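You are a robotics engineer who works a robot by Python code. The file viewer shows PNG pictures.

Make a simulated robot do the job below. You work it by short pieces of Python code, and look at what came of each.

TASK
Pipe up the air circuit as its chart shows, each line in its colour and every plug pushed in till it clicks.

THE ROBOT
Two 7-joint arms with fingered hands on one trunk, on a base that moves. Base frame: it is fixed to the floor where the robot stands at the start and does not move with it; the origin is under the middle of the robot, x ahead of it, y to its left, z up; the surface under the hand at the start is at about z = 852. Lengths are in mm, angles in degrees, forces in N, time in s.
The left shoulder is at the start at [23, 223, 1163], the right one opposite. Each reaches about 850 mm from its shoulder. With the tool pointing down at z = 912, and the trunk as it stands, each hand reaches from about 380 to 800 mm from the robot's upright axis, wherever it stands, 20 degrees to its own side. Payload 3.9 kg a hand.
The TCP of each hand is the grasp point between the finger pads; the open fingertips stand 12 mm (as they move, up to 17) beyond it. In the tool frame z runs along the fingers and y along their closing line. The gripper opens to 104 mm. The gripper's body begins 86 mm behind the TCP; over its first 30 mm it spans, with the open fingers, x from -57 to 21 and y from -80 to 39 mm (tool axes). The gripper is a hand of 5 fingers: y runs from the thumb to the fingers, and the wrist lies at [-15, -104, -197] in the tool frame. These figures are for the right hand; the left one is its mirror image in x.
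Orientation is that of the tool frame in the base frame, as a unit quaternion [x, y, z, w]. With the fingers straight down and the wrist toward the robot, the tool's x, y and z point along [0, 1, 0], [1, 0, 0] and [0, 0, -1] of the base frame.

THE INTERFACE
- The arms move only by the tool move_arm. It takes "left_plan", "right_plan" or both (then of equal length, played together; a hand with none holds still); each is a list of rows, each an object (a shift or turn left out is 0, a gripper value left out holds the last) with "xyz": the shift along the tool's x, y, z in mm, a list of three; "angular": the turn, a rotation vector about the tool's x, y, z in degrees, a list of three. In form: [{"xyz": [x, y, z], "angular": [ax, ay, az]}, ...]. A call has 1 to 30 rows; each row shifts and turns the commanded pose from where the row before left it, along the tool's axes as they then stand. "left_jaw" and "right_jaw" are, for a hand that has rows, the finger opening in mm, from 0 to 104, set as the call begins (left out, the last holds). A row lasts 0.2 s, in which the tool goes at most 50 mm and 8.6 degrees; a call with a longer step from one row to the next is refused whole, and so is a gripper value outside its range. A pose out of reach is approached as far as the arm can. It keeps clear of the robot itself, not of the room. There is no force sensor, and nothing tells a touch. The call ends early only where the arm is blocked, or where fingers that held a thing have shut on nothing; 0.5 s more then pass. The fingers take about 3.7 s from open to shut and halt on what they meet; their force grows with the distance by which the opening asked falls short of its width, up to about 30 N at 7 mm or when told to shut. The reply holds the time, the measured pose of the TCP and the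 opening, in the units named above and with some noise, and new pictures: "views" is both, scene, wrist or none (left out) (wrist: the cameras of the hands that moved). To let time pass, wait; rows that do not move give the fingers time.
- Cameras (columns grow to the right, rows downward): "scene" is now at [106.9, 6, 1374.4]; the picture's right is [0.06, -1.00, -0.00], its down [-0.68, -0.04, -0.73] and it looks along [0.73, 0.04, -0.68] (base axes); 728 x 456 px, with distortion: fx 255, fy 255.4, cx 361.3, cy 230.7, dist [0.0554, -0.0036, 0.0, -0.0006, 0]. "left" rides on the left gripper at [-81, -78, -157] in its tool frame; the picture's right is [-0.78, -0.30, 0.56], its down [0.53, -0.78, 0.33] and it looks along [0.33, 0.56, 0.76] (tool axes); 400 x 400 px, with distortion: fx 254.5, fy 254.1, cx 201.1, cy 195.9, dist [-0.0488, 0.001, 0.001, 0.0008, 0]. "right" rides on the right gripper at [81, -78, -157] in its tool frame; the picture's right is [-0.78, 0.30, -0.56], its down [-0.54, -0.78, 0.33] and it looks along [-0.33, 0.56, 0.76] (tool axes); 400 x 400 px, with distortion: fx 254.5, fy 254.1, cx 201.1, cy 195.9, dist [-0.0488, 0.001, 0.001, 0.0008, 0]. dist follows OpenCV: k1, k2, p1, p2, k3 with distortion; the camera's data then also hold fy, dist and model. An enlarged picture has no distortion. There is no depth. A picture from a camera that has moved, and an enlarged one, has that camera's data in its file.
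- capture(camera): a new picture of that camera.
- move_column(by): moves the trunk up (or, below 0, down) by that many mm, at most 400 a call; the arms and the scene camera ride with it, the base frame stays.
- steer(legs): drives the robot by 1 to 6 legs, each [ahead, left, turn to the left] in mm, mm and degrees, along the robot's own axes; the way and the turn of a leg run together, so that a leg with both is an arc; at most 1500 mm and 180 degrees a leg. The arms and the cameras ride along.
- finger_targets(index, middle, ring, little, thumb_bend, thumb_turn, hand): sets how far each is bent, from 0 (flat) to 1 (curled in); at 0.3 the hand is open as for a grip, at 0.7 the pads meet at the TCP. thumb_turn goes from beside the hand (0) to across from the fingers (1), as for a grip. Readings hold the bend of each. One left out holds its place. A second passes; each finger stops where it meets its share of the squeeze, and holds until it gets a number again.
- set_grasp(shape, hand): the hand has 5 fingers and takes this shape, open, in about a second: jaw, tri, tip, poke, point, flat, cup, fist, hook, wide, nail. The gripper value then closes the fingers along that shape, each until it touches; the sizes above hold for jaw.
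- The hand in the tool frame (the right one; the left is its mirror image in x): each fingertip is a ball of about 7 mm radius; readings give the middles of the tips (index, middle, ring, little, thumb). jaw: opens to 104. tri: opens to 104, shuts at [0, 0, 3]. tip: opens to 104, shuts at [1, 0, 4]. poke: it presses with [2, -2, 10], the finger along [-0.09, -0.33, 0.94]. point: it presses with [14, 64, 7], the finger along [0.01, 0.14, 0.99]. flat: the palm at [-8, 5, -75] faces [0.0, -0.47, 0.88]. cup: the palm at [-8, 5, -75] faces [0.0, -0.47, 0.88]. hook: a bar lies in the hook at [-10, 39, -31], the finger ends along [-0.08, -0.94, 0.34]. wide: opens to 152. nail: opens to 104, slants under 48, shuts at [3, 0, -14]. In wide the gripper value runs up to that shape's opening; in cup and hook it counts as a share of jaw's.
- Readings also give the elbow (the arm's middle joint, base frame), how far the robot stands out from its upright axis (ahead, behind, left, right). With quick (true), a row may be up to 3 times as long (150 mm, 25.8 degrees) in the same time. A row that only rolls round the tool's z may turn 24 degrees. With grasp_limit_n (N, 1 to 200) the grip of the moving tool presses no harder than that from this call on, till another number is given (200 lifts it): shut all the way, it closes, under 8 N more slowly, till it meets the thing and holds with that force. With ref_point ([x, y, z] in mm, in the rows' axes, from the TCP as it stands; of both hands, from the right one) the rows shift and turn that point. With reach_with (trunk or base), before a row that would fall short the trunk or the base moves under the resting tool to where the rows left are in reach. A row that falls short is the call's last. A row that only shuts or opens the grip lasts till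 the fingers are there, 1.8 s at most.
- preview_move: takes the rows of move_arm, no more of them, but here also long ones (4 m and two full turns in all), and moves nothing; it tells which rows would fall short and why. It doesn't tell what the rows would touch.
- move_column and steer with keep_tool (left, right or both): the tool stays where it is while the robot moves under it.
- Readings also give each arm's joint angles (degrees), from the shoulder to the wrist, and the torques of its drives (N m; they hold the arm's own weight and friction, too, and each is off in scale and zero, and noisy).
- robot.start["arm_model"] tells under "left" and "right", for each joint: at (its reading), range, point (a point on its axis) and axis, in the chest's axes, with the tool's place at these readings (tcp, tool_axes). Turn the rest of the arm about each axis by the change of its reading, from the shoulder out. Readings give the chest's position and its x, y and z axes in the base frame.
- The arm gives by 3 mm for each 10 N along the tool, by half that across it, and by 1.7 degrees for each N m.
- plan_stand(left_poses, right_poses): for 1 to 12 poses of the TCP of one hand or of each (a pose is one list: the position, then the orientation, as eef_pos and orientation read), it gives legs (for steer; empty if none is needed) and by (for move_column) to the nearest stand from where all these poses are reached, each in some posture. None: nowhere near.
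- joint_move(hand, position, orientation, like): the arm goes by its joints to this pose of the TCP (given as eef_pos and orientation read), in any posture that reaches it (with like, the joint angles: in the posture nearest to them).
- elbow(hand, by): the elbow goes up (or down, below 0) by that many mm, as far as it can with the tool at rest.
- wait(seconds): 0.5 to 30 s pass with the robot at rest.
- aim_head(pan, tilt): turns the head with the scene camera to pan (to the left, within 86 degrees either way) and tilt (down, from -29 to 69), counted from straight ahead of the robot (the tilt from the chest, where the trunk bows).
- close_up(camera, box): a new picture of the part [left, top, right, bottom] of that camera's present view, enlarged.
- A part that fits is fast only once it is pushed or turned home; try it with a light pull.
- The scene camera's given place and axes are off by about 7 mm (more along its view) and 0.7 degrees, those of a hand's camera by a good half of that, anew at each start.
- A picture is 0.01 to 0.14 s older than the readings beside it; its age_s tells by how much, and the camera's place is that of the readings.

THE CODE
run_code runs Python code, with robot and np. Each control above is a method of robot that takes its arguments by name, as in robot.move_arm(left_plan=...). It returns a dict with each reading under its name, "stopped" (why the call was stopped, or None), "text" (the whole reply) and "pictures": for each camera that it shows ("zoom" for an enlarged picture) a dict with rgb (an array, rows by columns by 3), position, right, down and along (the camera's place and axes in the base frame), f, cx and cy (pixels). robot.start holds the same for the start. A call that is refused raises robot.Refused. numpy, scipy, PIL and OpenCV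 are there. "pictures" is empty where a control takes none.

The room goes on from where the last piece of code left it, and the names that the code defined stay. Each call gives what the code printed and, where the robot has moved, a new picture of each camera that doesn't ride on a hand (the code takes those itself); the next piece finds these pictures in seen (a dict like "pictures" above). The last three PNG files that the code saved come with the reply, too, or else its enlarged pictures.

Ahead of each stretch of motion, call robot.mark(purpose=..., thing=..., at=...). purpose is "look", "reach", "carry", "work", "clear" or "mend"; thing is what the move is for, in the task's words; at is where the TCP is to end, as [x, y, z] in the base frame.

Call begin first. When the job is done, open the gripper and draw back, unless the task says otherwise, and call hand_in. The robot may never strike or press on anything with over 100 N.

Request:
begin()

```text
The code runs in /workdir/runs/start0.
time: 0.0
left_eef_pos: [532.8, 286.0, 1190.3]
left_orientation: [0.707, 0.708, 0.0, -0.001]
left_gripper_width: 103.5
left_shape: jaw
left_bend: [0.3, 0.3, 0.3, 0.3, 0.3, 0.97]
left_fingertips: [[-6.7, 57.6, 3.2], [10.6, 58.4, 4.5], [28.2, 59.7, -0.2], [42.9, 57.2, -19.1], [0.0, -58.8, 1.3]]
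left_joint angles: [89.2, 42.2, -39.0, 91.6, 60.0, -109.2, 31.0]
left_joint torques: [19.35, 2.42, 7.22, 1.54, -0.56, 0.59, 0.07]
left_elbow: [275.9, 433.2, 1163.3]
right_eef_pos: [529.3, -117.9, 1201.9]
right_orientation: [0.707, 0.707, 0.0, -0.001]
right_gripper_width: 103.9
right_shape: jaw
right_bend: [0.3, 0.3, 0.3, 0.3, 0.3, 0.97]
right_fingertips: [[6.4, 57.9, 3.6], [-10.8, 58.8, 4.1], [-28.4, 58.7, 0.4], [-43.7, 57.4, -18.7], [-0.5, -58.8, 1.9]]
right_joint angles: [102.8, 27.2, -59.7, 90.4, -114.5, 106.0, -126.7]
right_joint torques: [16.09, -0.46, 5.95, -0.72, -0.56, -0.46, 0.07]
right_elbow: [316.9, -360.0, 1226.3]
trunk travel left (down, up): [-279.0, 112.0]
robot x, y, heading: [-1.8, -1.8, -0.0]
stands out: [609.0, 378.0, 515.0, 435.0]
chest position: [-15.3, 0.5, 1165.1]
chest axes: [[0.9988, 0.0, -0.0486], [0.0, 1.0, -0.0007], [0.0486, 0.0007, 0.9988]]
head pan, tilt: [3.2, 40.4]
at 0 s; pictures: scene
```

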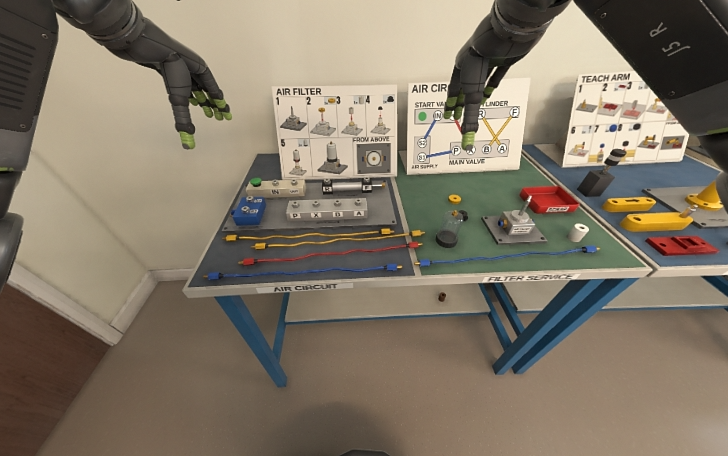

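```python
import numpy as np, cv2, json
from PIL import Image
print(robot.start.keys())
print(robot.start['arm_model'])
p=robot.start['pictures']['scene']
print({k:v for k,v in p.items() if k!='rgb'})
r=robot.close_up(camera='scene',box=[400,70,540,180])
r=robot.close_up(camera='scene',box=[215,165,405,240])
r=robot.close_up(camera='scene',box=[190,160,440,300])
print(r['text'])
print({k:(v if k!='rgb' else v.shape) for k,v in r['pictures']['zoom'].items()})
```

```text
dict_keys(['stopped', 'text', 'time', 'left_eef_pos', 'left_orientation', 'left_gripper_width', 'left_shape', 'left_bend', 'left_fingertips', 'left_joint angles', 'left_joint torques', 'left_elbow', 'right_eef_pos', 'right_orientation', 'right_gripper_width', 'right_shape', 'right_bend', 'right_fingertips', 'right_joint angles', 'right_joint torques', 'right_elbow', 'trunk travel left (down, up)', 'robot x, y, heading', 'stands out', 'chest position', 'chest axes', 'head pan, tilt', 'pictures', 'arm_model'])
{'left': {'at': [89.21, 42.18, -39.03, 91.64, 60.0, -109.24, 30.96], 'range': [[-66.0, 170.0], [-23.0, 147.0], [-147.0, 147.0], [2.0, 144.0], [-164.0, 164.0], [-115.0, 115.0], [-172.0, 172.0]], 'point': [[37.8, 152.7, 0.7], [37.8, 222.3, 0.7], [110.6, 288.3, -0.1], [289.1, 432.9, 13.4], [343.9, 399.0, 88.3], [428.4, 299.0, 246.9], [463.6, 299.1, 204.7]], 'axis': [[0.0, -1.0, -0.0007], [0.0119, -0.0007, 0.9999], [-0.7409, -0.6715, 0.0084], [0.5141, -0.5751, -0.6363], [-0.4107, 0.4862, -0.7713], [-0.3951, -0.8573, -0.3301], [-0.6405, -0.0005, 0.7679]], 'slides': [False, False, False, False, False, False, False], 'tcp': [542.4, 284.1, 55.1], 'tool_axes': [[0.0, 1.0, 0.0006], [0.9988, 0.0, 0.0494], [0.0494, 0.0006, -0.9988]]}, 'right': {'at': [102.85, 27.24, -59.65, 90.39, -114.52, 105.97, -126.74], 'range':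 [[-66.0, 170.0], [-23.0, 147.0], [-147.0, 147.0], [2.0, 144.0], [-164.0, 164.0], [-115.0, 115.0], [-172.0, 172.0]], 'point': [[37.8, -154.3, 0.4], [37.8, -223.8, 0.4], [122.9, -268.8, 20.0], [327.1, -358.5, 77.2], [370.1, -293.0, 137.4], [424.8, -134.7, 256.7], [460.0, -134.6, 214.4]], 'axis': [[0.0, -1.0, -0.0007], [0.2242, 0.0007, -0.9745], [0.8665, -0.4578, 0.199], [-0.4188, -0.4497, 0.7889], [0.2657, 0.77, 0.5801], [-0.6162, 0.5984, -0.5121], [0.6398, 0.001, -0.7686]], 'slides': [False, False, False, False, False, False, False], 'tcp': [538.6, -119.5, 64.8], 'tool_axes': [[-0.0004, 1.0, 0.0009], [0.9988, 0.0004, 0.0484], [0.0484, 0.001, -0.9988]]}}
{'position': array([ 106.9,    6. , 1374.4]), 'right': array([ 0.0551, -0.9985, -0.002 ]), 'down': array([-0.6838, -0.0363, -0.7288]), 'along': array([ 0.7276,  0.0415, -0.6847]), 'f': 255.0, 'cx': 361.3, 'cy': 230.7, 'fy': 255.4, 'dist': array([ 0.0554, -0.0036,  0.    , -0.0006,  0.    ]), 'model': 'radial', 'age_s': 0.022}
2.96 times; it has an f, cx and cy of its own
{'position': array([ 106.9,    6. , 1374.4]), 'right': array([ 0.0551, -0.9985, -0.002 ]), 'down': array([-0.6838, -0.0363, -0.7288]), 'along': array([ 0.7276,  0.0415, -0.6847]), 'f': 755.9, 'cx': 495.6, 'cy': 228.6, 'age_s': 0.022, 'rgb': (453, 728, 3)}
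at 0 s; pictures: 002_zoom.png, 003_zoom.png, 004_zoom.png
```

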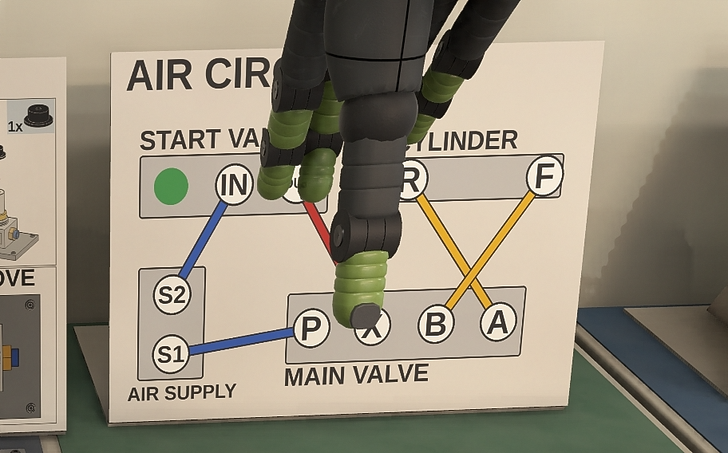

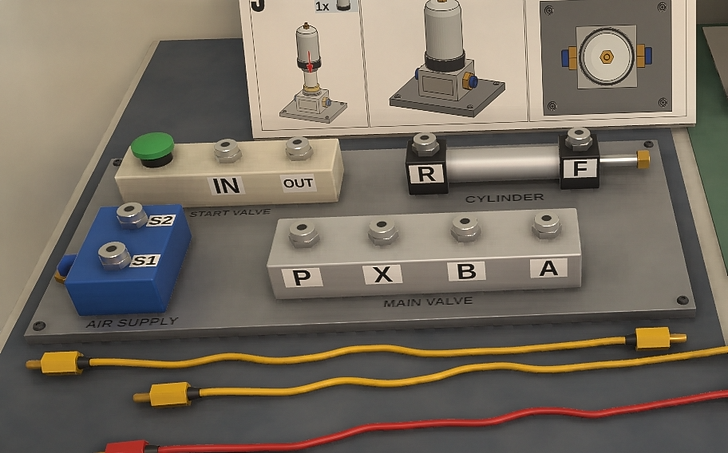

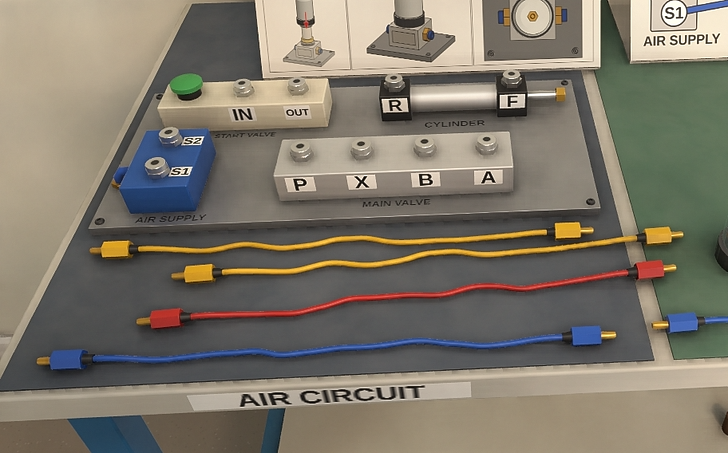

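```python
from scipy.spatial.transform import Rotation as Rot
def ray(p,u,v):
    if 'dist' in p and p.get('dist') is not None:
        K=np.array([[p['f'],0,p['cx']],[0,p.get('fy',p['f']),p['cy']],[0,0,1.]])
        x,y=cv2.undistortPoints(np.array([[[u,v]]],float),K,np.array(p['dist'],float))[0,0]
    else:
        x=(u-p['cx'])/p['f']; y=(v-p['cy'])/p.get('fy',p['f'])
    d=np.array(p['right'])*x+np.array(p['down'])*y+np.array(p['along'])
    return np.array(p['position'],float),d/np.linalg.norm(d)
def onz(p,u,v,z):
    o,d=ray(p,u,v); return o+d*(z-o[2])/d[2]
def proj(p,P):
    P=np.atleast_2d(np.array(P,float))-p['position']
    c=np.stack([P@p['right'],P@p['down'],P@p['along']],1)
    K=np.array([[p['f'],0,p['cx']],[0,p.get('fy',p['f']),p['cy']],[0,0,1.]])
    d=np.array(p['dist'],float) if p.get('dist') is not None else np.zeros(5)
    return cv2.projectPoints(c,np.zeros(3),np.zeros(3),K,d)[0][:,0,:]
def tri(rs):
    A=np.zeros((3,3));b=np.zeros(3)
    for o,d in rs:
        M=np.eye(3)-np.outer(d,d);A+=M;b+=M@o
    P=np.linalg.solve(A,b)
    return P,[round(float(np.linalg.norm((P-o)-d*((P-o)@d))),2) for o,d in rs]
def zoom(cam,box):
    return robot.close_up(camera=cam,box=[float(b) for b in box])['pictures']['zoom']
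def save(p,name):
    Image.fromarray(p['rgb'] if isinstance(p,dict) else p).save(name)
np.set_printoptions(precision=2,suppress=True,linewidth=160)
Z={}
Z['a']=zoom('scene',[195,222,305,291]);Z['b']=zoom('scene',[355,218,465,287]);Z['c']=zoom('scene',[225,168,335,237])
for k in 'abc': print({kk:(v if kk!='rgb' else v.shape) for kk,v in Z[k].items()})
```

```text
{'position': array([ 106.9,    6. , 1374.4]), 'right': array([ 0.06, -1.  , -0.  ]), 'down': array([-0.68, -0.04, -0.73]), 'along': array([ 0.73,  0.04, -0.68]), 'f': 1686.1, 'cx': 1086.2, 'cy': 57.5, 'age_s': 0.022, 'rgb': (453, 728, 3)}
{'position': array([ 106.9,    6. , 1374.4]), 'right': array([ 0.06, -1.  , -0.  ]), 'down': array([-0.68, -0.04, -0.73]), 'along': array([ 0.73,  0.04, -0.68]), 'f': 1682.2, 'cx': 45.4, 'cy': 83.6, 'age_s': 0.022, 'rgb': (453, 728, 3)}
{'position': array([ 106.9,    6. , 1374.4]), 'right': array([ 0.06, -1.  , -0.  ]), 'down': array([-0.68, -0.04, -0.73]), 'along': array([ 0.73,  0.04, -0.68]), 'f': 1684.1, 'cx': 893.4, 'cy': 411.9, 'age_s': 0.022, 'rgb': (453, 728, 3)}
at 0 s; pictures: 005_zoom.png, 006_zoom.png, 007_zoom.png
```

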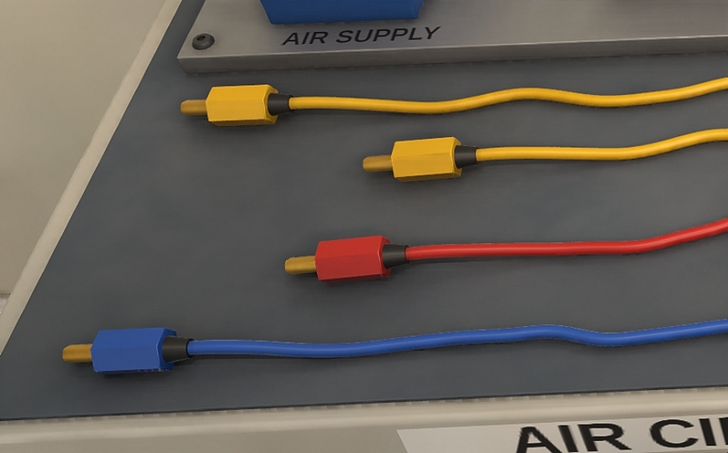

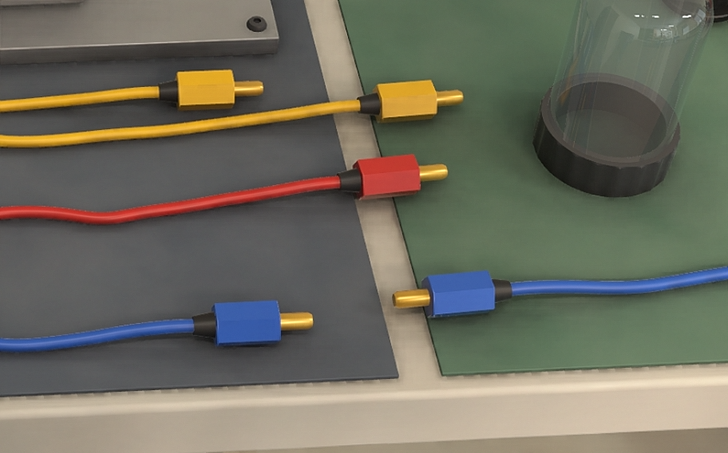

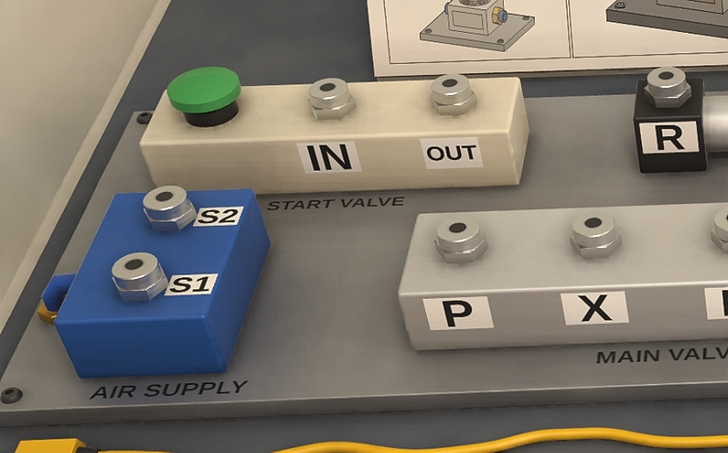

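```python
zt=852+10
for k,pts in dict(a=[(181,108),(209,105),(272,104),(290,103),(363,164),(394,161),(458,157),(477,155),(286,266),(317,262),(386,256),(406,254),(63,354),(93,351),(167,349),(188,348)],
                  b=[(263,88),(234,88),(177,91),(160,92),(463,97),(436,99),(378,104),(360,105),(447,171),(419,173),(359,180),(340,182),(313,320),(281,322),(215,325),(193,326),(393,299),(428,297),(494,291),(511,289)]).items():
    for i in range(0,len(pts),4):
        P=[onz(Z[k],*q,zt) for q in pts[i:i+4]]
        print(k,[q[:2] for q in P],[round(np.linalg.norm(P[j]-P[j+1]),1) for j in range(3)])
L0=robot.capture(camera='left')['pictures']['left'];R0=robot.capture(camera='right')['pictures']['right']
save(np.hstack([cv2.resize(L0['rgb'],None,fx=2,fy=2,interpolation=cv2.INTER_CUBIC),cv2.resize(R0['rgb'],None,fx=2,fy=2,interpolation=cv2.INTER_CUBIC)]),'w.png')
Z['d']=zoom('scene',[300,168,410,237]);save(Z['d'],'d.png')
Z['e']=zoom('scene',[410,180,630,300]);save(Z['e'],'e.png')
print({kk:(v if kk!='rgb' else v.shape) for kk,v in L0.items()})
```

```text
a [array([599.02, 424.71]), array([601.46, 413.44]), array([603.5 , 386.51]), array([604.52, 378.98])] [np.float64(11.5), np.float64(27.0), np.float64(7.6)]
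a [array([570.79, 334.19]), array([573.16, 321.89]), array([576.84, 295.96]), array([578.39, 288.38])] [np.float64(12.5), np.float64(26.2), np.float64(7.7)]
a [array([515.36, 344.27]), array([518.  , 332.89]), array([522.47, 306.84]), array([523.9, 299.3])] [np.float64(11.7), np.float64(26.4), np.float64(7.7)]
a [array([469.22, 410.7 ]), array([471.17, 400.14]), array([473.57, 372.81]), array([474.44, 365.13])] [np.float64(10.7), np.float64(27.4), np.float64(7.7)]
b [array([653.67, -59.47]), array([652.99, -46.63]), array([649.71, -21.39]), array([648.67, -13.87])] [np.float64(12.9), np.float64(25.5), np.float64(7.6)]
b [array([ 652.54, -147.25]), array([ 650.63, -135.22]), array([ 646.08, -109.46]), array([ 645.03, -101.52])] [np.float64(12.2), np.float64(26.2), np.float64(8.0)]
b [array([ 606.67, -134.86]), array([ 604.87, -122.96]), array([599.45, -97.44]), array([597.87, -89.4 ])] [np.float64(12.0), np.float64(26.1), np.float64(8.2)]
b [array([523.54, -73.67]), array([521.89, -61.27]), array([519.05, -35.78]), array([518.11, -27.3 ])] [np.float64(12.5), np.float64(25.6), np.float64(8.5)]
b [array([ 535.7 , -105.55]), array([ 537.44, -119.33]), array([ 541.89, -145.55]), array([ 543.27, -152.37])] [np.float64(13.9), np.float64(26.6), np.float64(7.0)]
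{'position': array([ 454.3,  205.7, 1347.7]), 'right': array([-0.3 , -0.78, -0.56]), 'down': array([-0.78,  0.53, -0.33]), 'along': array([ 0.55,  0.34, -0.76]), 'f': 254.5, 'cx': 201.1, 'cy': 195.9, 'fy': 254.1, 'dist': array([-0.05,  0.  ,  0.  ,  0.  ,  0.  ]), 'model': 'radial', 'age_s': 0.023, 'rgb': (400, 400, 3)}
at 0 s; pictures: w.png, d.png, e.png
```

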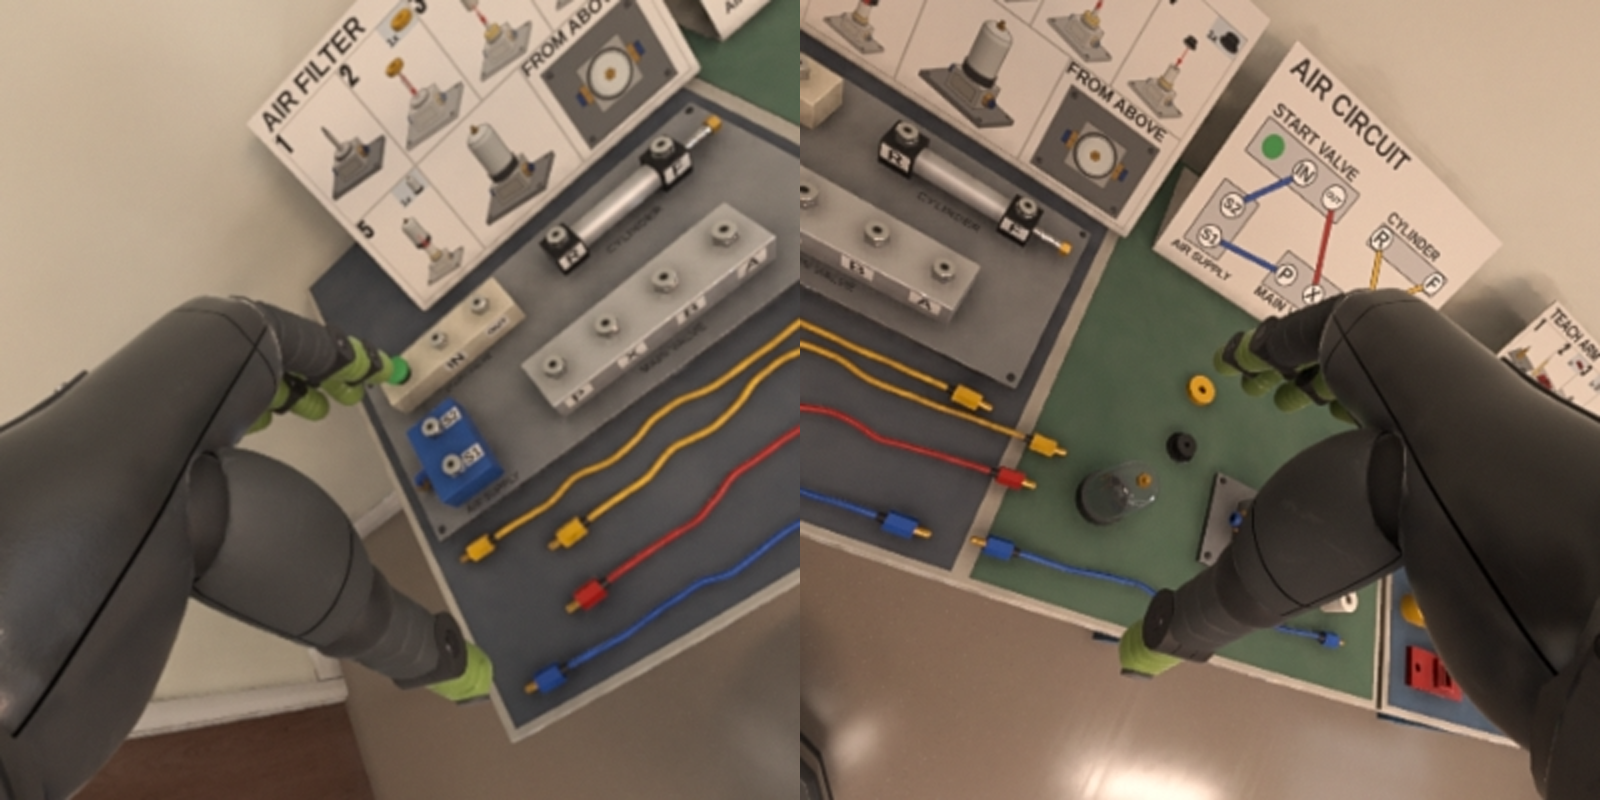

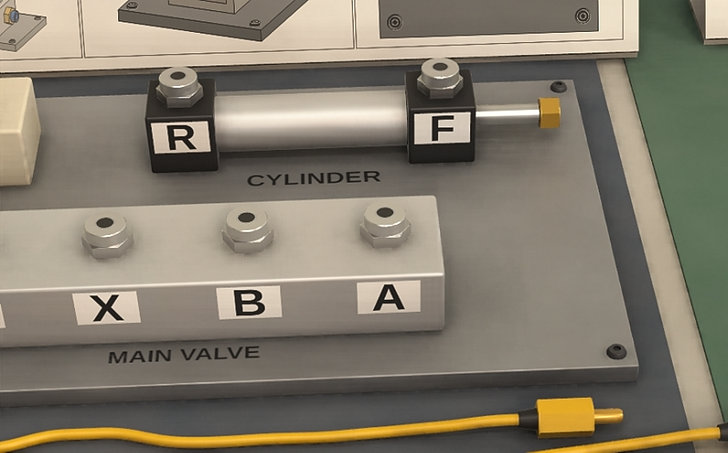

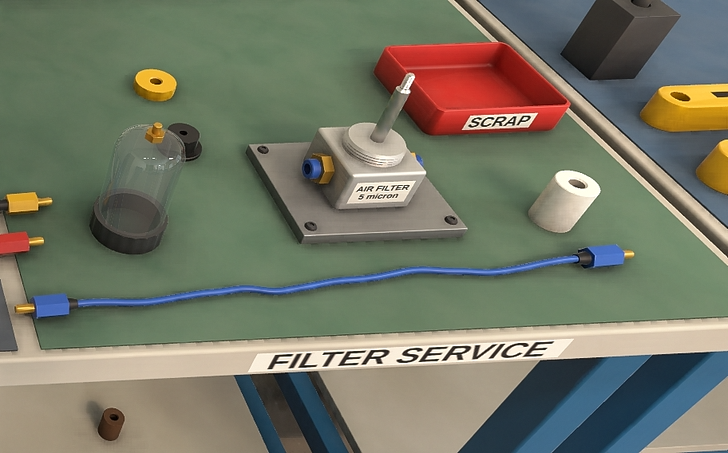

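```python
a=zoom('scene',[150,70,260,150]);save(a,'a.png')
b=zoom('left',[195,290,295,390]);c=zoom('left',[115,135,215,235])
print(b['rgb'].shape)
def up(im,k=2): return cv2.resize(im['rgb'] if isinstance(im,dict) else im,None,fx=k,fy=k,interpolation=cv2.INTER_CUBIC)
save(np.hstack([up(b),up(c)]),'b.png')
b=zoom('right',[30,185,140,295]);c=zoom('left',[225,245,315,335])
save(np.hstack([up(b),up(c)]),'c.png')
```

```text
(400, 400, 3)
at 0 s; pictures: a.png, b.png, c.png
```

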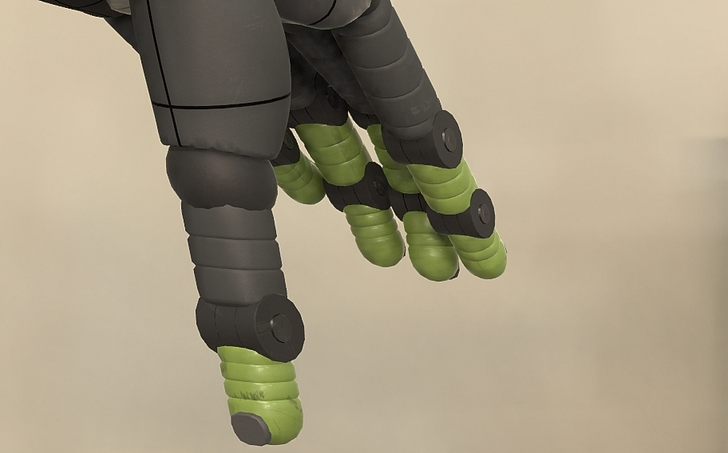

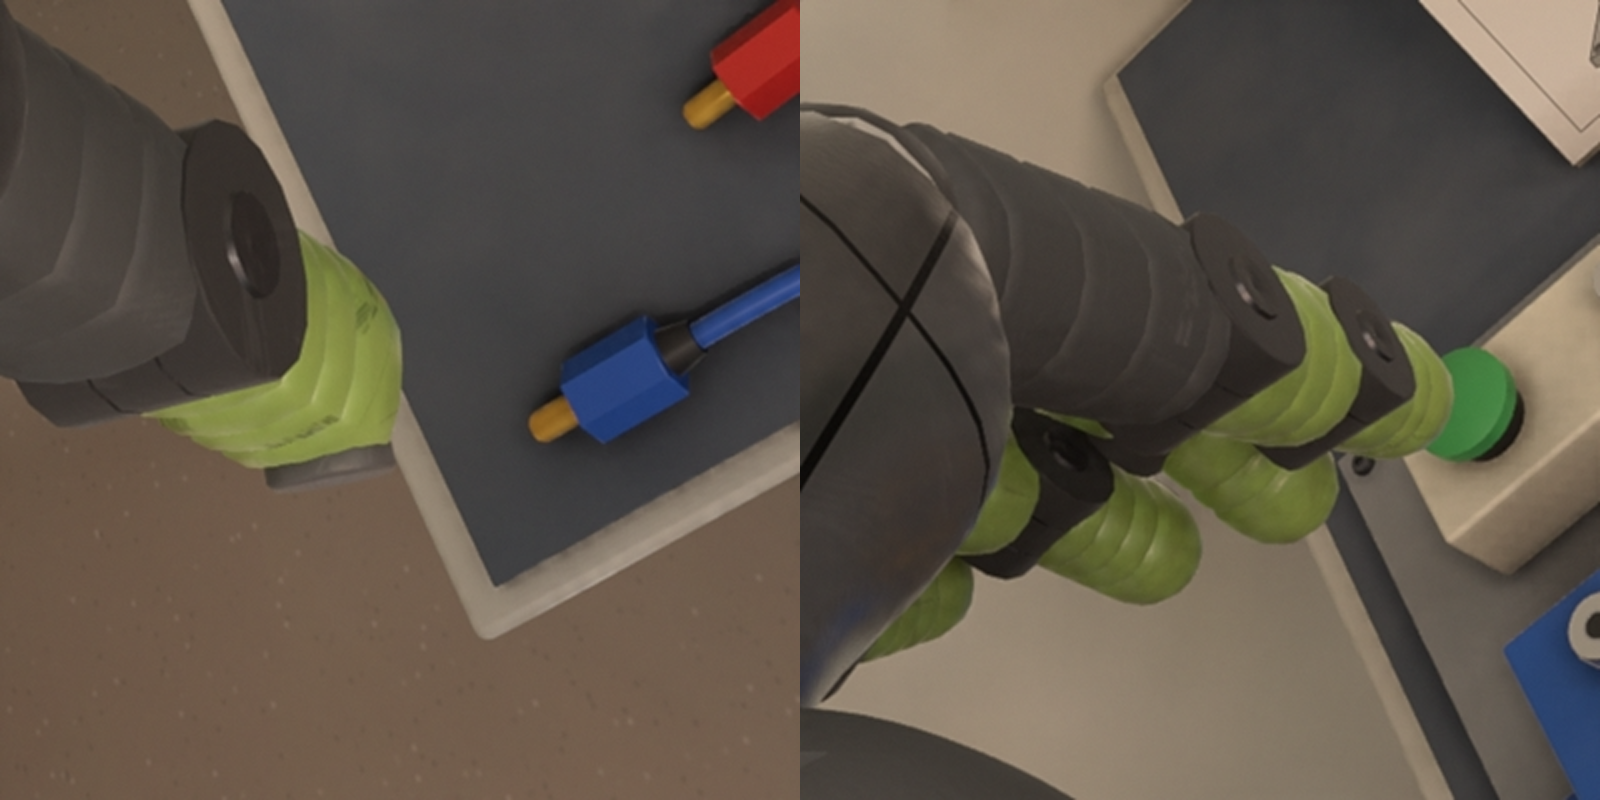

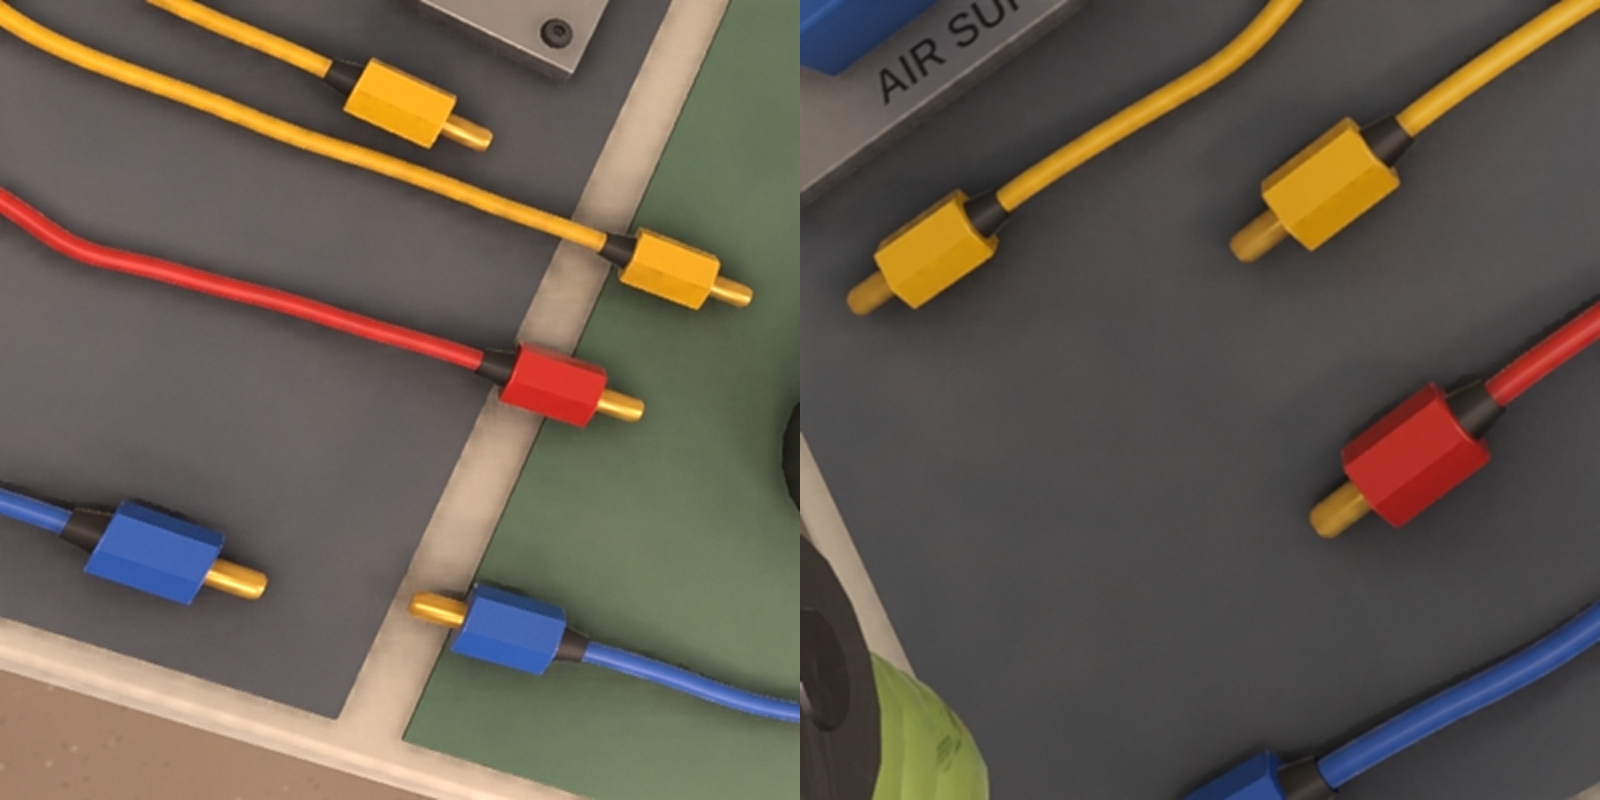

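```python
S0=robot.start['pictures']['scene']
px=dict(S1=('c',(136,264),(451,464)),S2=('c',(164,197),(431,427)),IN=('c',(329,87),(437,339)),OUT=('c',(451,83),(479,302)),
        P=('c',(457,228),(552,365)),X=('c',(593,223),(605,324)),B=('d',(247,217),(665,277)),A=('d',(385,212),(725,231)),R=('d',(177,75),(556,236)),F=('d',(439,66),(662,148)))
SK={}
for n,(k,q,l) in px.items():
    P,e=tri([ray(Z[k],*q),ray(L0,l[0]/2-.25,l[1]/2-.25)]);SK[n]=P;print(n,P,e)
def zoom_at(cam,P,half=None,base=None):
    base=base or robot.capture(camera=cam)['pictures'][cam]
    u,v=proj(base,P)[0];H,W=base['rgb'].shape[:2]
    hx=half or W/12; hy=hx*H/W
    if not(0<u<W and 0<v<H): return None
    u=np.clip(u,hx,W-hx);v=np.clip(v,hy,H-hy)
    return zoom(cam,[u-hx,v-hy,u+hx,v+hy])
def find_hole(p,P,rad_mm=7):
    u,v=proj(p,P)[0];s=p['f']/((np.array(P)-p['position'])@p['along'])
    g=cv2.cvtColor(p['rgb'],cv2.COLOR_RGB2GRAY).astype(float);g=cv2.GaussianBlur(g,(0,0),0.8)
    r=int((rad_mm+6)*s);u0,v0=max(int(u)-r,0),max(int(v)-r,0);c=g[v0:int(v)+r,u0:int(u)+r]
    if c.size<100: return None
    best=None
    cosang=abs((np.array(P)-p['position'])[2])/np.linalg.norm(np.array(P)-p['position'])
    A0=np.pi*(3.9*s)**2*cosang
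    for th in np.arange(70,150,10):
        n,lab,st,ce=cv2.connectedComponentsWithStats((c<th).astype(np.uint8))
        for i in range(1,n):
            x,y,w,h,A=st[i]
            if x==0 or y==0 or x+w>=c.shape[1] or y+h>=c.shape[0] or not(0.5*A0<A<1.9*A0): continue
            m=(lab==i).astype(np.uint8);k=max(3,int(1.5*s))*2+1
            ring=cv2.dilate(m,cv2.getStructuringElement(2,(k,k)))-cv2.dilate(m,np.ones((3,3),np.uint8))
            sc=np.percentile(c[ring>0],20)-c[m>0].mean()
            if best is None or sc>best[0]: best=(sc,ce[i][0]+u0,ce[i][1]+v0,A/A0)
    return best
OBS=[]
def addobs(cam,p,name,u,v,sig=1.0):
    o,d=ray(p,u,v);Rm=np.stack([p['right'],p['down'],p['along']],1);c=np.linalg.solve(Rm,d)
    U,_,Vt=np.linalg.svd(Rm)
    OBS.append(dict(cam=cam,o=o,R=U@Vt,xy=c[:2]/c[2],name=name,sig=sig,view=VIEW))
def tile(p,u,v,r=45,k=2,txt=''):
    im=cv2.warpAffine(p['rgb'],np.array([[k,0,k*(r-u)],[0,k,k*(r-v)]],float),(2*r*k,2*r*k),flags=cv2.INTER_CUBIC)
    cv2.drawMarker(im,(r*k,r*k),(255,0,255),cv2.MARKER_CROSS,8,1);cv2.putText(im,txt,(3,14),0,0.5,(255,255,0),1);return im
def sheet(ts,n=8):
    ts=list(ts)
    while len(ts)%n: ts.append(ts[0]*0)
    return np.vstack([np.hstack(ts[i:i+n]) for i in range(0,len(ts),n)])
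VIEW=0;ts=[]
for cam in ['scene','left','right']:
    VIEW+=1
    base=robot.capture(camera=cam)['pictures'][cam]
    for n,P in SK.items():
        p=zoom_at(cam,P,base=base)
        if p is None: continue
        b=find_hole(p,P,12)
        if b: addobs(cam,p,n,b[1],b[2]);ts.append(tile(p,b[1],b[2],txt=f'{cam} {n} {b[0]:.0f} {b[3]:.2f}'))
        else: print('miss',cam,n)
    print(cam,p and p['position'],base['position'])
save(sheet(ts),'a.png')
```

```text
S1 [660.4  368.42 923.75] [3.54, 3.54]
S2 [706.47 372.83 925.54] [3.48, 3.48]
IN [796.79 326.34 926.22] [5.58, 5.58]
OUT [807.69 268.52 923.04] [5.12, 5.12]
P [697.49 238.82 918.65] [4.63, 4.63]
X [705.64 179.5  916.83] [5.15, 5.15]
B [713.52 115.85 916.32] [5.07, 5.07]
A [721.36  54.41 914.66] [5.91, 5.91]
R [826.22 166.15 917.54] [6.56, 6.56]
F [844.14  36.01 913.79] [7.95, 7.95]
scene [ 106.9    6.  1374.4] [ 106.9    6.  1374.4]
left [ 454.3  205.7 1347.7] [ 454.3  205.7 1347.7]
right [ 452.8  -36.6 1359.5] [ 452.8  -36.6 1359.5]
at 0 s; pictures: a.png
```

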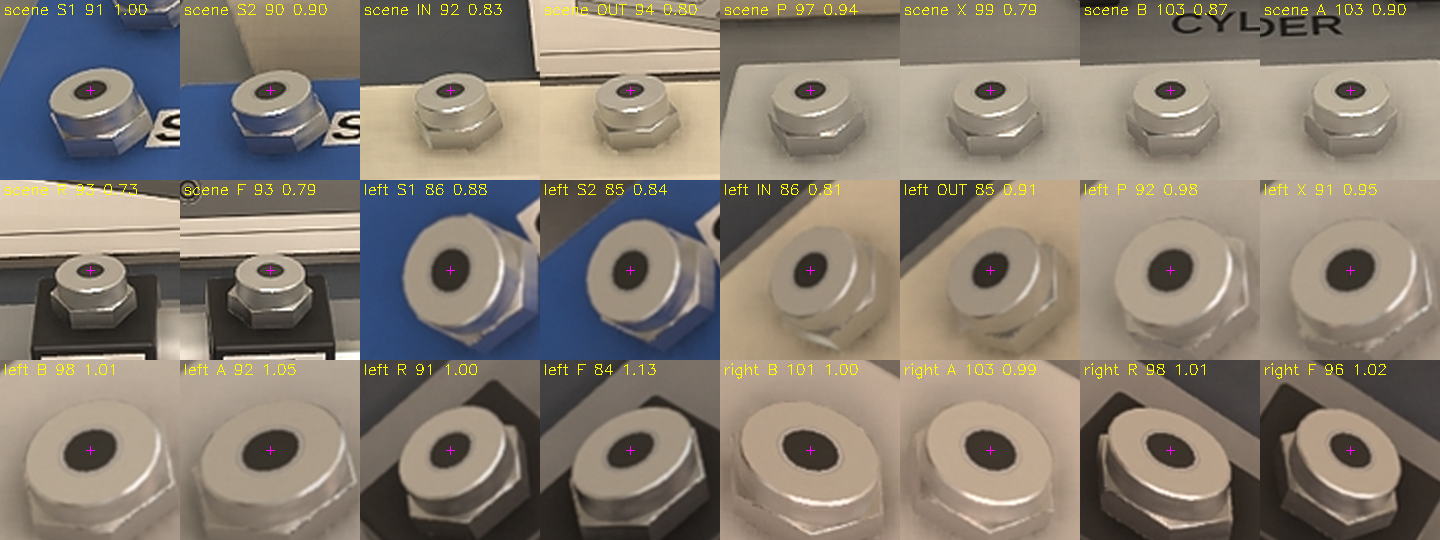

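```python
from scipy.optimize import least_squares
PL=dict(y1L=[602.5,400,862],y2L=[575,309,862],rL=[520,320,862],b1L=[472,386,862],y1R=[651,-34,862],y2R=[648,-122,862],rR=[602,-110,862],b1R=[520,-48,862],b2L=[540,-132,862])
PL['b2R']=onz(Z['e'],605,256,862);PL={k:np.array(v,float) for k,v in PL.items()}
print(PL['b2R'],onz(Z['e'],634,254,862),onz(Z['e'],578,259,862))
def cmask(rgb,col):
    h=cv2.cvtColor(cv2.GaussianBlur(rgb,(0,0),0.7),cv2.COLOR_RGB2HSV);H,S,V=[h[...,i].astype(int) for i in range(3)]
    if col=='y': m=(H>=16)&(H<=28)&(S>150)&(V>90)
    if col=='r': m=((H<=6)|(H>=174))&(S>130)&(V>55)
    if col=='b': m=(H>=103)&(H<=120)&(S>115)&(V>55)
    return m.astype(np.uint8)
def find_body(p,P,col):
    u,v=proj(p,P)[0];s=p['f']/((np.array(P)-p['position'])@p['along'])
    m=cmask(p['rgb'],col);k=int(10*s)|1
    m=cv2.morphologyEx(m,cv2.MORPH_CLOSE,np.ones((3,3),np.uint8))
    m=cv2.morphologyEx(m,cv2.MORPH_OPEN,cv2.getStructuringElement(2,(k,k)))
    n,lab,st,ce=cv2.connectedComponentsWithStats(m)
    if n<2: return None
    i=1+np.argmin(np.linalg.norm(ce[1:]-[u,v],axis=1))
    if np.linalg.norm(ce[i]-[u,v])>25*s: return None
    return ce[i]
ts=[];VIEW=0;PZ={}
for cam in ['scene','left','right']:
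    VIEW+=1
    base=robot.capture(camera=cam)['pictures'][cam]
    for n,P in PL.items():
        p=zoom_at(cam,P,base=base)
        if p is None: continue
        b=find_body(p,P,n[0])
        if b is not None: addobs(cam,p,n,b[0],b[1],2);ts.append(tile(p,b[0],b[1],r=100,k=1,txt=f'{cam} {n}'));PZ[cam,n]=p
        else: print('miss',cam,n)
save(sheet(ts,7),'a.png')
CAMS=['scene','left','right'];CE={c:np.zeros(6) for c in CAMS}
LM={**SK,**PL}
def BA(verbose=True):
    names=sorted({o['name'] for o in OBS});views=sorted({o['view'] for o in OBS})
    ni={n:i for i,n in enumerate(names)};vi={n:i for i,n in enumerate(views)}
    ci=np.array([CAMS.index(o['cam']) for o in OBS]);li=np.array([ni[o['name']] for o in OBS]);wi=np.array([vi[o['view']] for o in OBS])
    O=np.array([o['o'] for o in OBS]);RR=np.array([o['R'] for o in OBS]);XY=np.array([o['xy'] for o in OBS]);SG=np.array([o['sig'] for o in OBS])*0.0005
    n=len(names)
    def f(x,raw=False):
        ce=x[:18].reshape(3,6);P=x[18:18+3*n].reshape(-1,3);ve=x[18+3*n:].reshape(-1,6)
        e=ce[ci]+ve[wi]
        c=np.einsum('nji,nj->ni',RR,P[li]-O)-e[:,:3];c=Rot.from_rotvec(-np.radians(e[:,3:])).apply(c)
        r=(c[:,:2]/c[:,2:]-XY)
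        if raw: return r*c[:,2:]
        res=[(r/SG[:,None]).ravel(),ce[0]/[4,4,7,.45,.45,.45],ce[1]/[2.2,2.2,3.5,.25,.25,.25],ce[2]/[2.2,2.2,3.5,.25,.25,.25],(ve/[.3,.3,.3,.05,.05,.05]).ravel()]
        z=lambda k:P[ni[k]][2]
        ex=[]
        for g in [['P','X','B','A'],['S1','S2'],['IN','OUT'],['R','F'],list(PL)]:
            m=np.mean([z(k) for k in g]);ex+=[(z(k)-m)/0.3 for k in g]
        ex.append((m-861.5)/3)
        p=lambda k:P[ni[k]]
        ex+=list((p('P')-2*p('X')+p('B'))/.15)+list((p('X')-2*p('B')+p('A'))/.15)
        return np.concatenate(res+[ex])
    x0=np.concatenate([np.concatenate([CE[c] for c in CAMS]),np.concatenate([LM[k] for k in names]),np.zeros(6*len(views))])
    s=least_squares(f,x0,loss='soft_l1',f_scale=2.5)
    cov=np.linalg.inv(s.jac.T@s.jac);sd=np.sqrt(np.diag(cov))
    for i,c in enumerate(CAMS): CE[c]=s.x[6*i:6*i+6]
    for k in names: LM[k]=s.x[18+3*ni[k]:21+3*ni[k]]
    r=f(s.x,True)
    if verbose:
        print('cost',s.cost,'n',len(OBS),'rms mm',np.sqrt((r**2).mean()),'max',np.abs(r).max())
        for i,c in enumerate(CAMS): print(c,CE[c],sd[6*i:6*i+6])
        for k in names: print(k,LM[k],sd[18+3*ni[k]:21+3*ni[k]])
    return r
r=BA()
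def corr(p,cam):
    q=dict(p);Rm=np.stack([p['right'],p['down'],p['along']],1);U,_,Vt=np.linalg.svd(Rm);Rm=U@Vt;e=CE[cam]
    q['position']=np.array(p['position'])+Rm@e[:3];R2=Rm@Rot.from_rotvec(np.radians(e[3:])).as_matrix()
    q['right'],q['down'],q['along']=R2.T;return q
```

```text
[ 613.4  -568.22  862.  ] [ 616.78 -591.93  862.  ] [ 609.02 -545.58  862.  ]
cost 25.366450291087517 n 44 rms mm 0.21653478239413587 max 1.1279173417919144
scene [-1.79  0.95  9.87 -0.3  -0.42 -0.04] [2.24 2.36 3.3  0.21 0.18 0.15]
left [-1.09 -1.79  2.22  0.22 -0.08  0.29] [1.97 1.85 2.2  0.19 0.2  0.17]
right [ 0.04  2.46 -3.83  0.02 -0.17 -0.48] [1.88 1.89 2.21 0.18 0.18 0.2 ]
A [725.48  57.79 908.46] [3.04 2.1  2.76]
B [718.48 119.89 908.4 ] [3.01 2.12 2.76]
F [849.61  38.48 907.89] [3.78 2.3  3.02]
IN [816.63 337.6  907.27] [3.96 3.02 3.21]
OUT [823.35 277.22 907.29] [3.93 2.72 3.21]
P [704.56 243.61 908.27] [3.04 2.38 2.76]
R [834.52 169.73 908.01] [3.73 2.39 3.01]
S1 [671.58 379.11 907.63] [3.06 2.98 2.88]
S2 [721.84 384.83 907.59] [3.33 3.08 2.89]
X [711.51 181.9  908.33] [3.02 2.21 2.76]
b1L [468.67 388.41 861.38] [2.68 2.89 2.76]
b1R [517.76 -40.34 861.37] [2.5  2.09 2.77]
b2L [ 536.8  -123.54  861.37] [2.58 2.35 2.77]
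b2R [ 608.87 -549.22  861.4 ] [3.44 5.08 2.77]
rL [516.15 322.67 861.37] [2.65 2.58 2.77]
rR [ 597.62 -100.6   861.39] [2.72 2.31 2.77]
y1L [596.73 403.41 861.41] [2.94 3.05 2.77]
y1R [645.56 -25.98 861.42] [2.86 2.15 2.77]
y2L [570.19 312.71 861.41] [2.74 2.57 2.77]
y2R [ 643.36 -113.04  861.41] [2.9  2.39 2.77]
at 0 s; pictures: a.png
```

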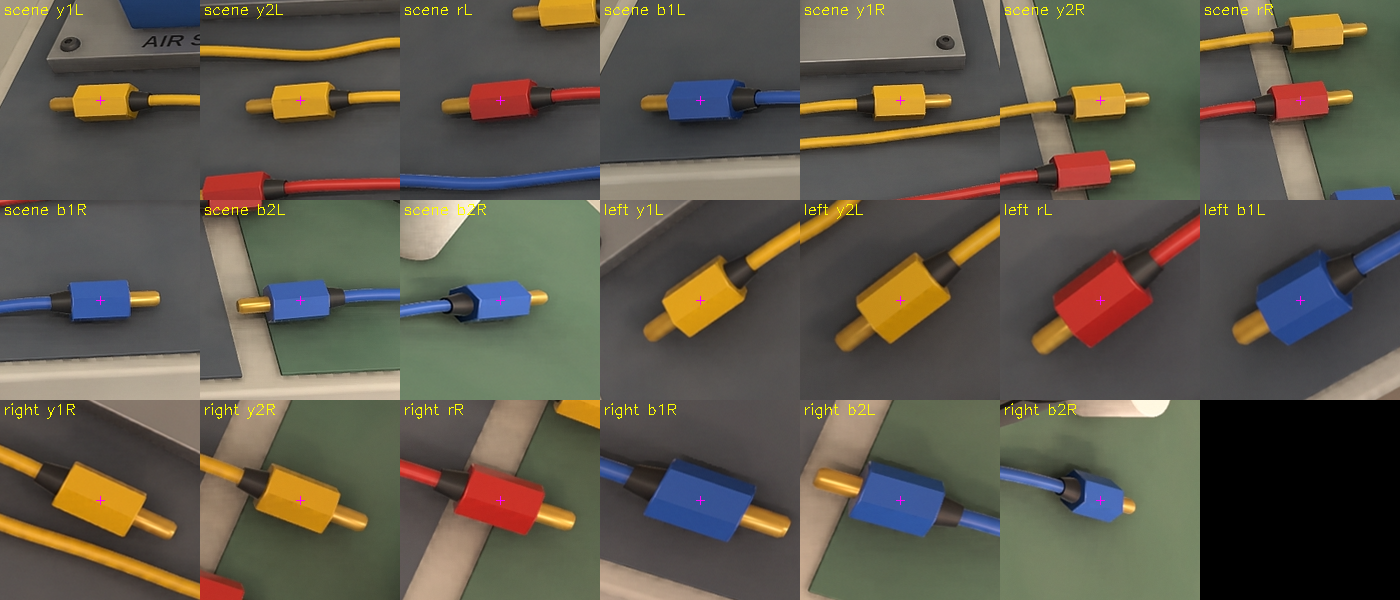

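```python
Sc=corr(S0,'scene');Lc=corr(L0,'left');Rc=corr(R0,'right')
for n,q,z in [('legFL',(283,386),0),('legFR',(497,373),0),('base',(364,449),250),('base0',(364,449),100),('cornerFL',(183,290),851),('cornerFR',(651,267),851),('cornerBL',(254,154),851),('wallcorner',(158,281),0),('wall2',(110,346),0),('wall3',(0,455),0)]:
    print(n,onz(Sc,*q,z))
h=lambda u,v:(u/2-.25,v/2-.25)
print('chart TL',tri([ray(Sc,272,86),ray(Lc,*h(249,126))]))
print('chart BL',tri([ray(corr(Z['c'],'scene'),375,77),ray(Lc,*h(425,308))]))
print('chart BR',tri([ray(corr(Z['d'],'scene'),638,52),ray(Lc,*h(701,68))]))
Ze=corr(Z['e'],'scene')
print('bowl',onz(Ze,127,230,852),'white',onz(Ze,552,218,852),'plate',onz(Ze,302,243,852),onz(Ze,467,236,852))
print('bowl top',tri([ray(Ze,158,125),ray(Rc,*h(1146-800,480))]))
def ortho(p,z,x0,x1,y0,y1,s=1.0):
    xs=np.arange(x1,x0,-1/s);ys=np.arange(y1,y0,-1/s);X,Y=np.meshgrid(xs,ys,indexing='ij')
    uv=proj(p,np.stack([X.ravel(),Y.ravel(),np.full(X.size,z)],1)).reshape(*X.shape,2).astype(np.float32)
    im=cv2.remap(p['rgb'],uv[...,0],uv[...,1],cv2.INTER_CUBIC)
    for x in range(int(np.ceil(x0/100))*100,x1,100): cv2.line(im,(0,int((x1-x)*s)),(im.shape[1],int((x1-x)*s)),(255,255,255),1);cv2.putText(im,str(x),(2,int((x1-x)*s)-2),0,.4,(255,0,255))
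    for y in range(int(np.ceil(y0/100))*100,y1,100): cv2.line(im,(int((y1-y)*s),0),(int((y1-y)*s),im.shape[0]),(255,255,255),1);cv2.putText(im,str(y),(int((y1-y)*s)+2,12),0,.4,(255,0,255))
    return im
w=zoom('scene',[170,60,660,367])
save(ortho(corr(w,'scene'),855,380,1000,-700,550,1.2),'a.png')
# arm model
AM=robot.start['arm_model']
def fk(hand,q,full=False):
    m=AM[hand];R=np.eye(3);t=np.zeros(3);pts=[];axs=[]
    for i in range(7):
        a=np.array(m['axis'][i]);a/=np.linalg.norm(a);p=np.array(m['point'][i]);pts.append(R@p+t);axs.append(R@a)
        Ri=cv2.Rodrigues(a*np.radians(q[i]-m['at'][i]))[0];t=R@(p-Ri@p)+t;R=R@Ri
    P=R@np.array(m['tcp'])+t;Rt=R@np.array(m['tool_axes']).T
    return (P,Rt,np.array(pts),np.array(axs)) if full else (P,Rt)
for hnd in ['left','right']:
    P,Rt,pts,axs=fk(hnd,AM[hnd]['at'],True);C=np.array(robot.start['chest axes']).T;c0=np.array(robot.start['chest position'])
    print(hnd,C@P+c0,[round(float(np.linalg.norm(pts[i+2]-pts[i]))) for i in (1,3)],Rt.T@(pts[5]-P),Rt.T@(pts[6]-P),Rt.T@axs[6])
```

```text
legFL [476.86 406.5    0.  ]
legFR [ 595.88 -606.8     0.  ]
base [249.54  14.54 250.  ]
base0 [267.83  15.4  100.  ]
cornerFL [434.   445.47 851.  ]
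cornerFR [ 566.58 -660.86  851.  ]
cornerBL [1100.8  526.5  851. ]
wallcorner [1021.37 1356.62    0.  ]
wall2 [ 626.58 1335.76    0.  ]
wall3 [ 223.38 1417.71    0.  ]
chart TL (array([1048.93,  363.8 , 1120.04]), [1.36, 1.36])
chart BL (array([911.04, 350.62, 853.84]), [1.76, 1.76])
chart BR (array([954.54, -69.89, 855.39]), [0.0, 0.0])
bowl [ 625.9  -195.16  852.  ] white [ 658.18 -538.91  852.  ] plate [ 618.97 -329.62  852.  ] [ 633.83 -461.81  852.  ]
bowl top (array([ 625.15, -192.44,  960.18]), [0.75, 0.75])
left [ 529.13  284.64 1193.57] [328, 303] [  15.02 -104.39 -197.19] [  15.09  -71.32 -153.3 ] [-0.  -0.6 -0.8]
right [ 525.8  -118.95 1203.73] [328, 303] [ -14.98 -104.38 -197.19] [ -14.93  -71.27 -153.24] [0.  0.6 0.8]
at 0 s; pictures: a.png
```

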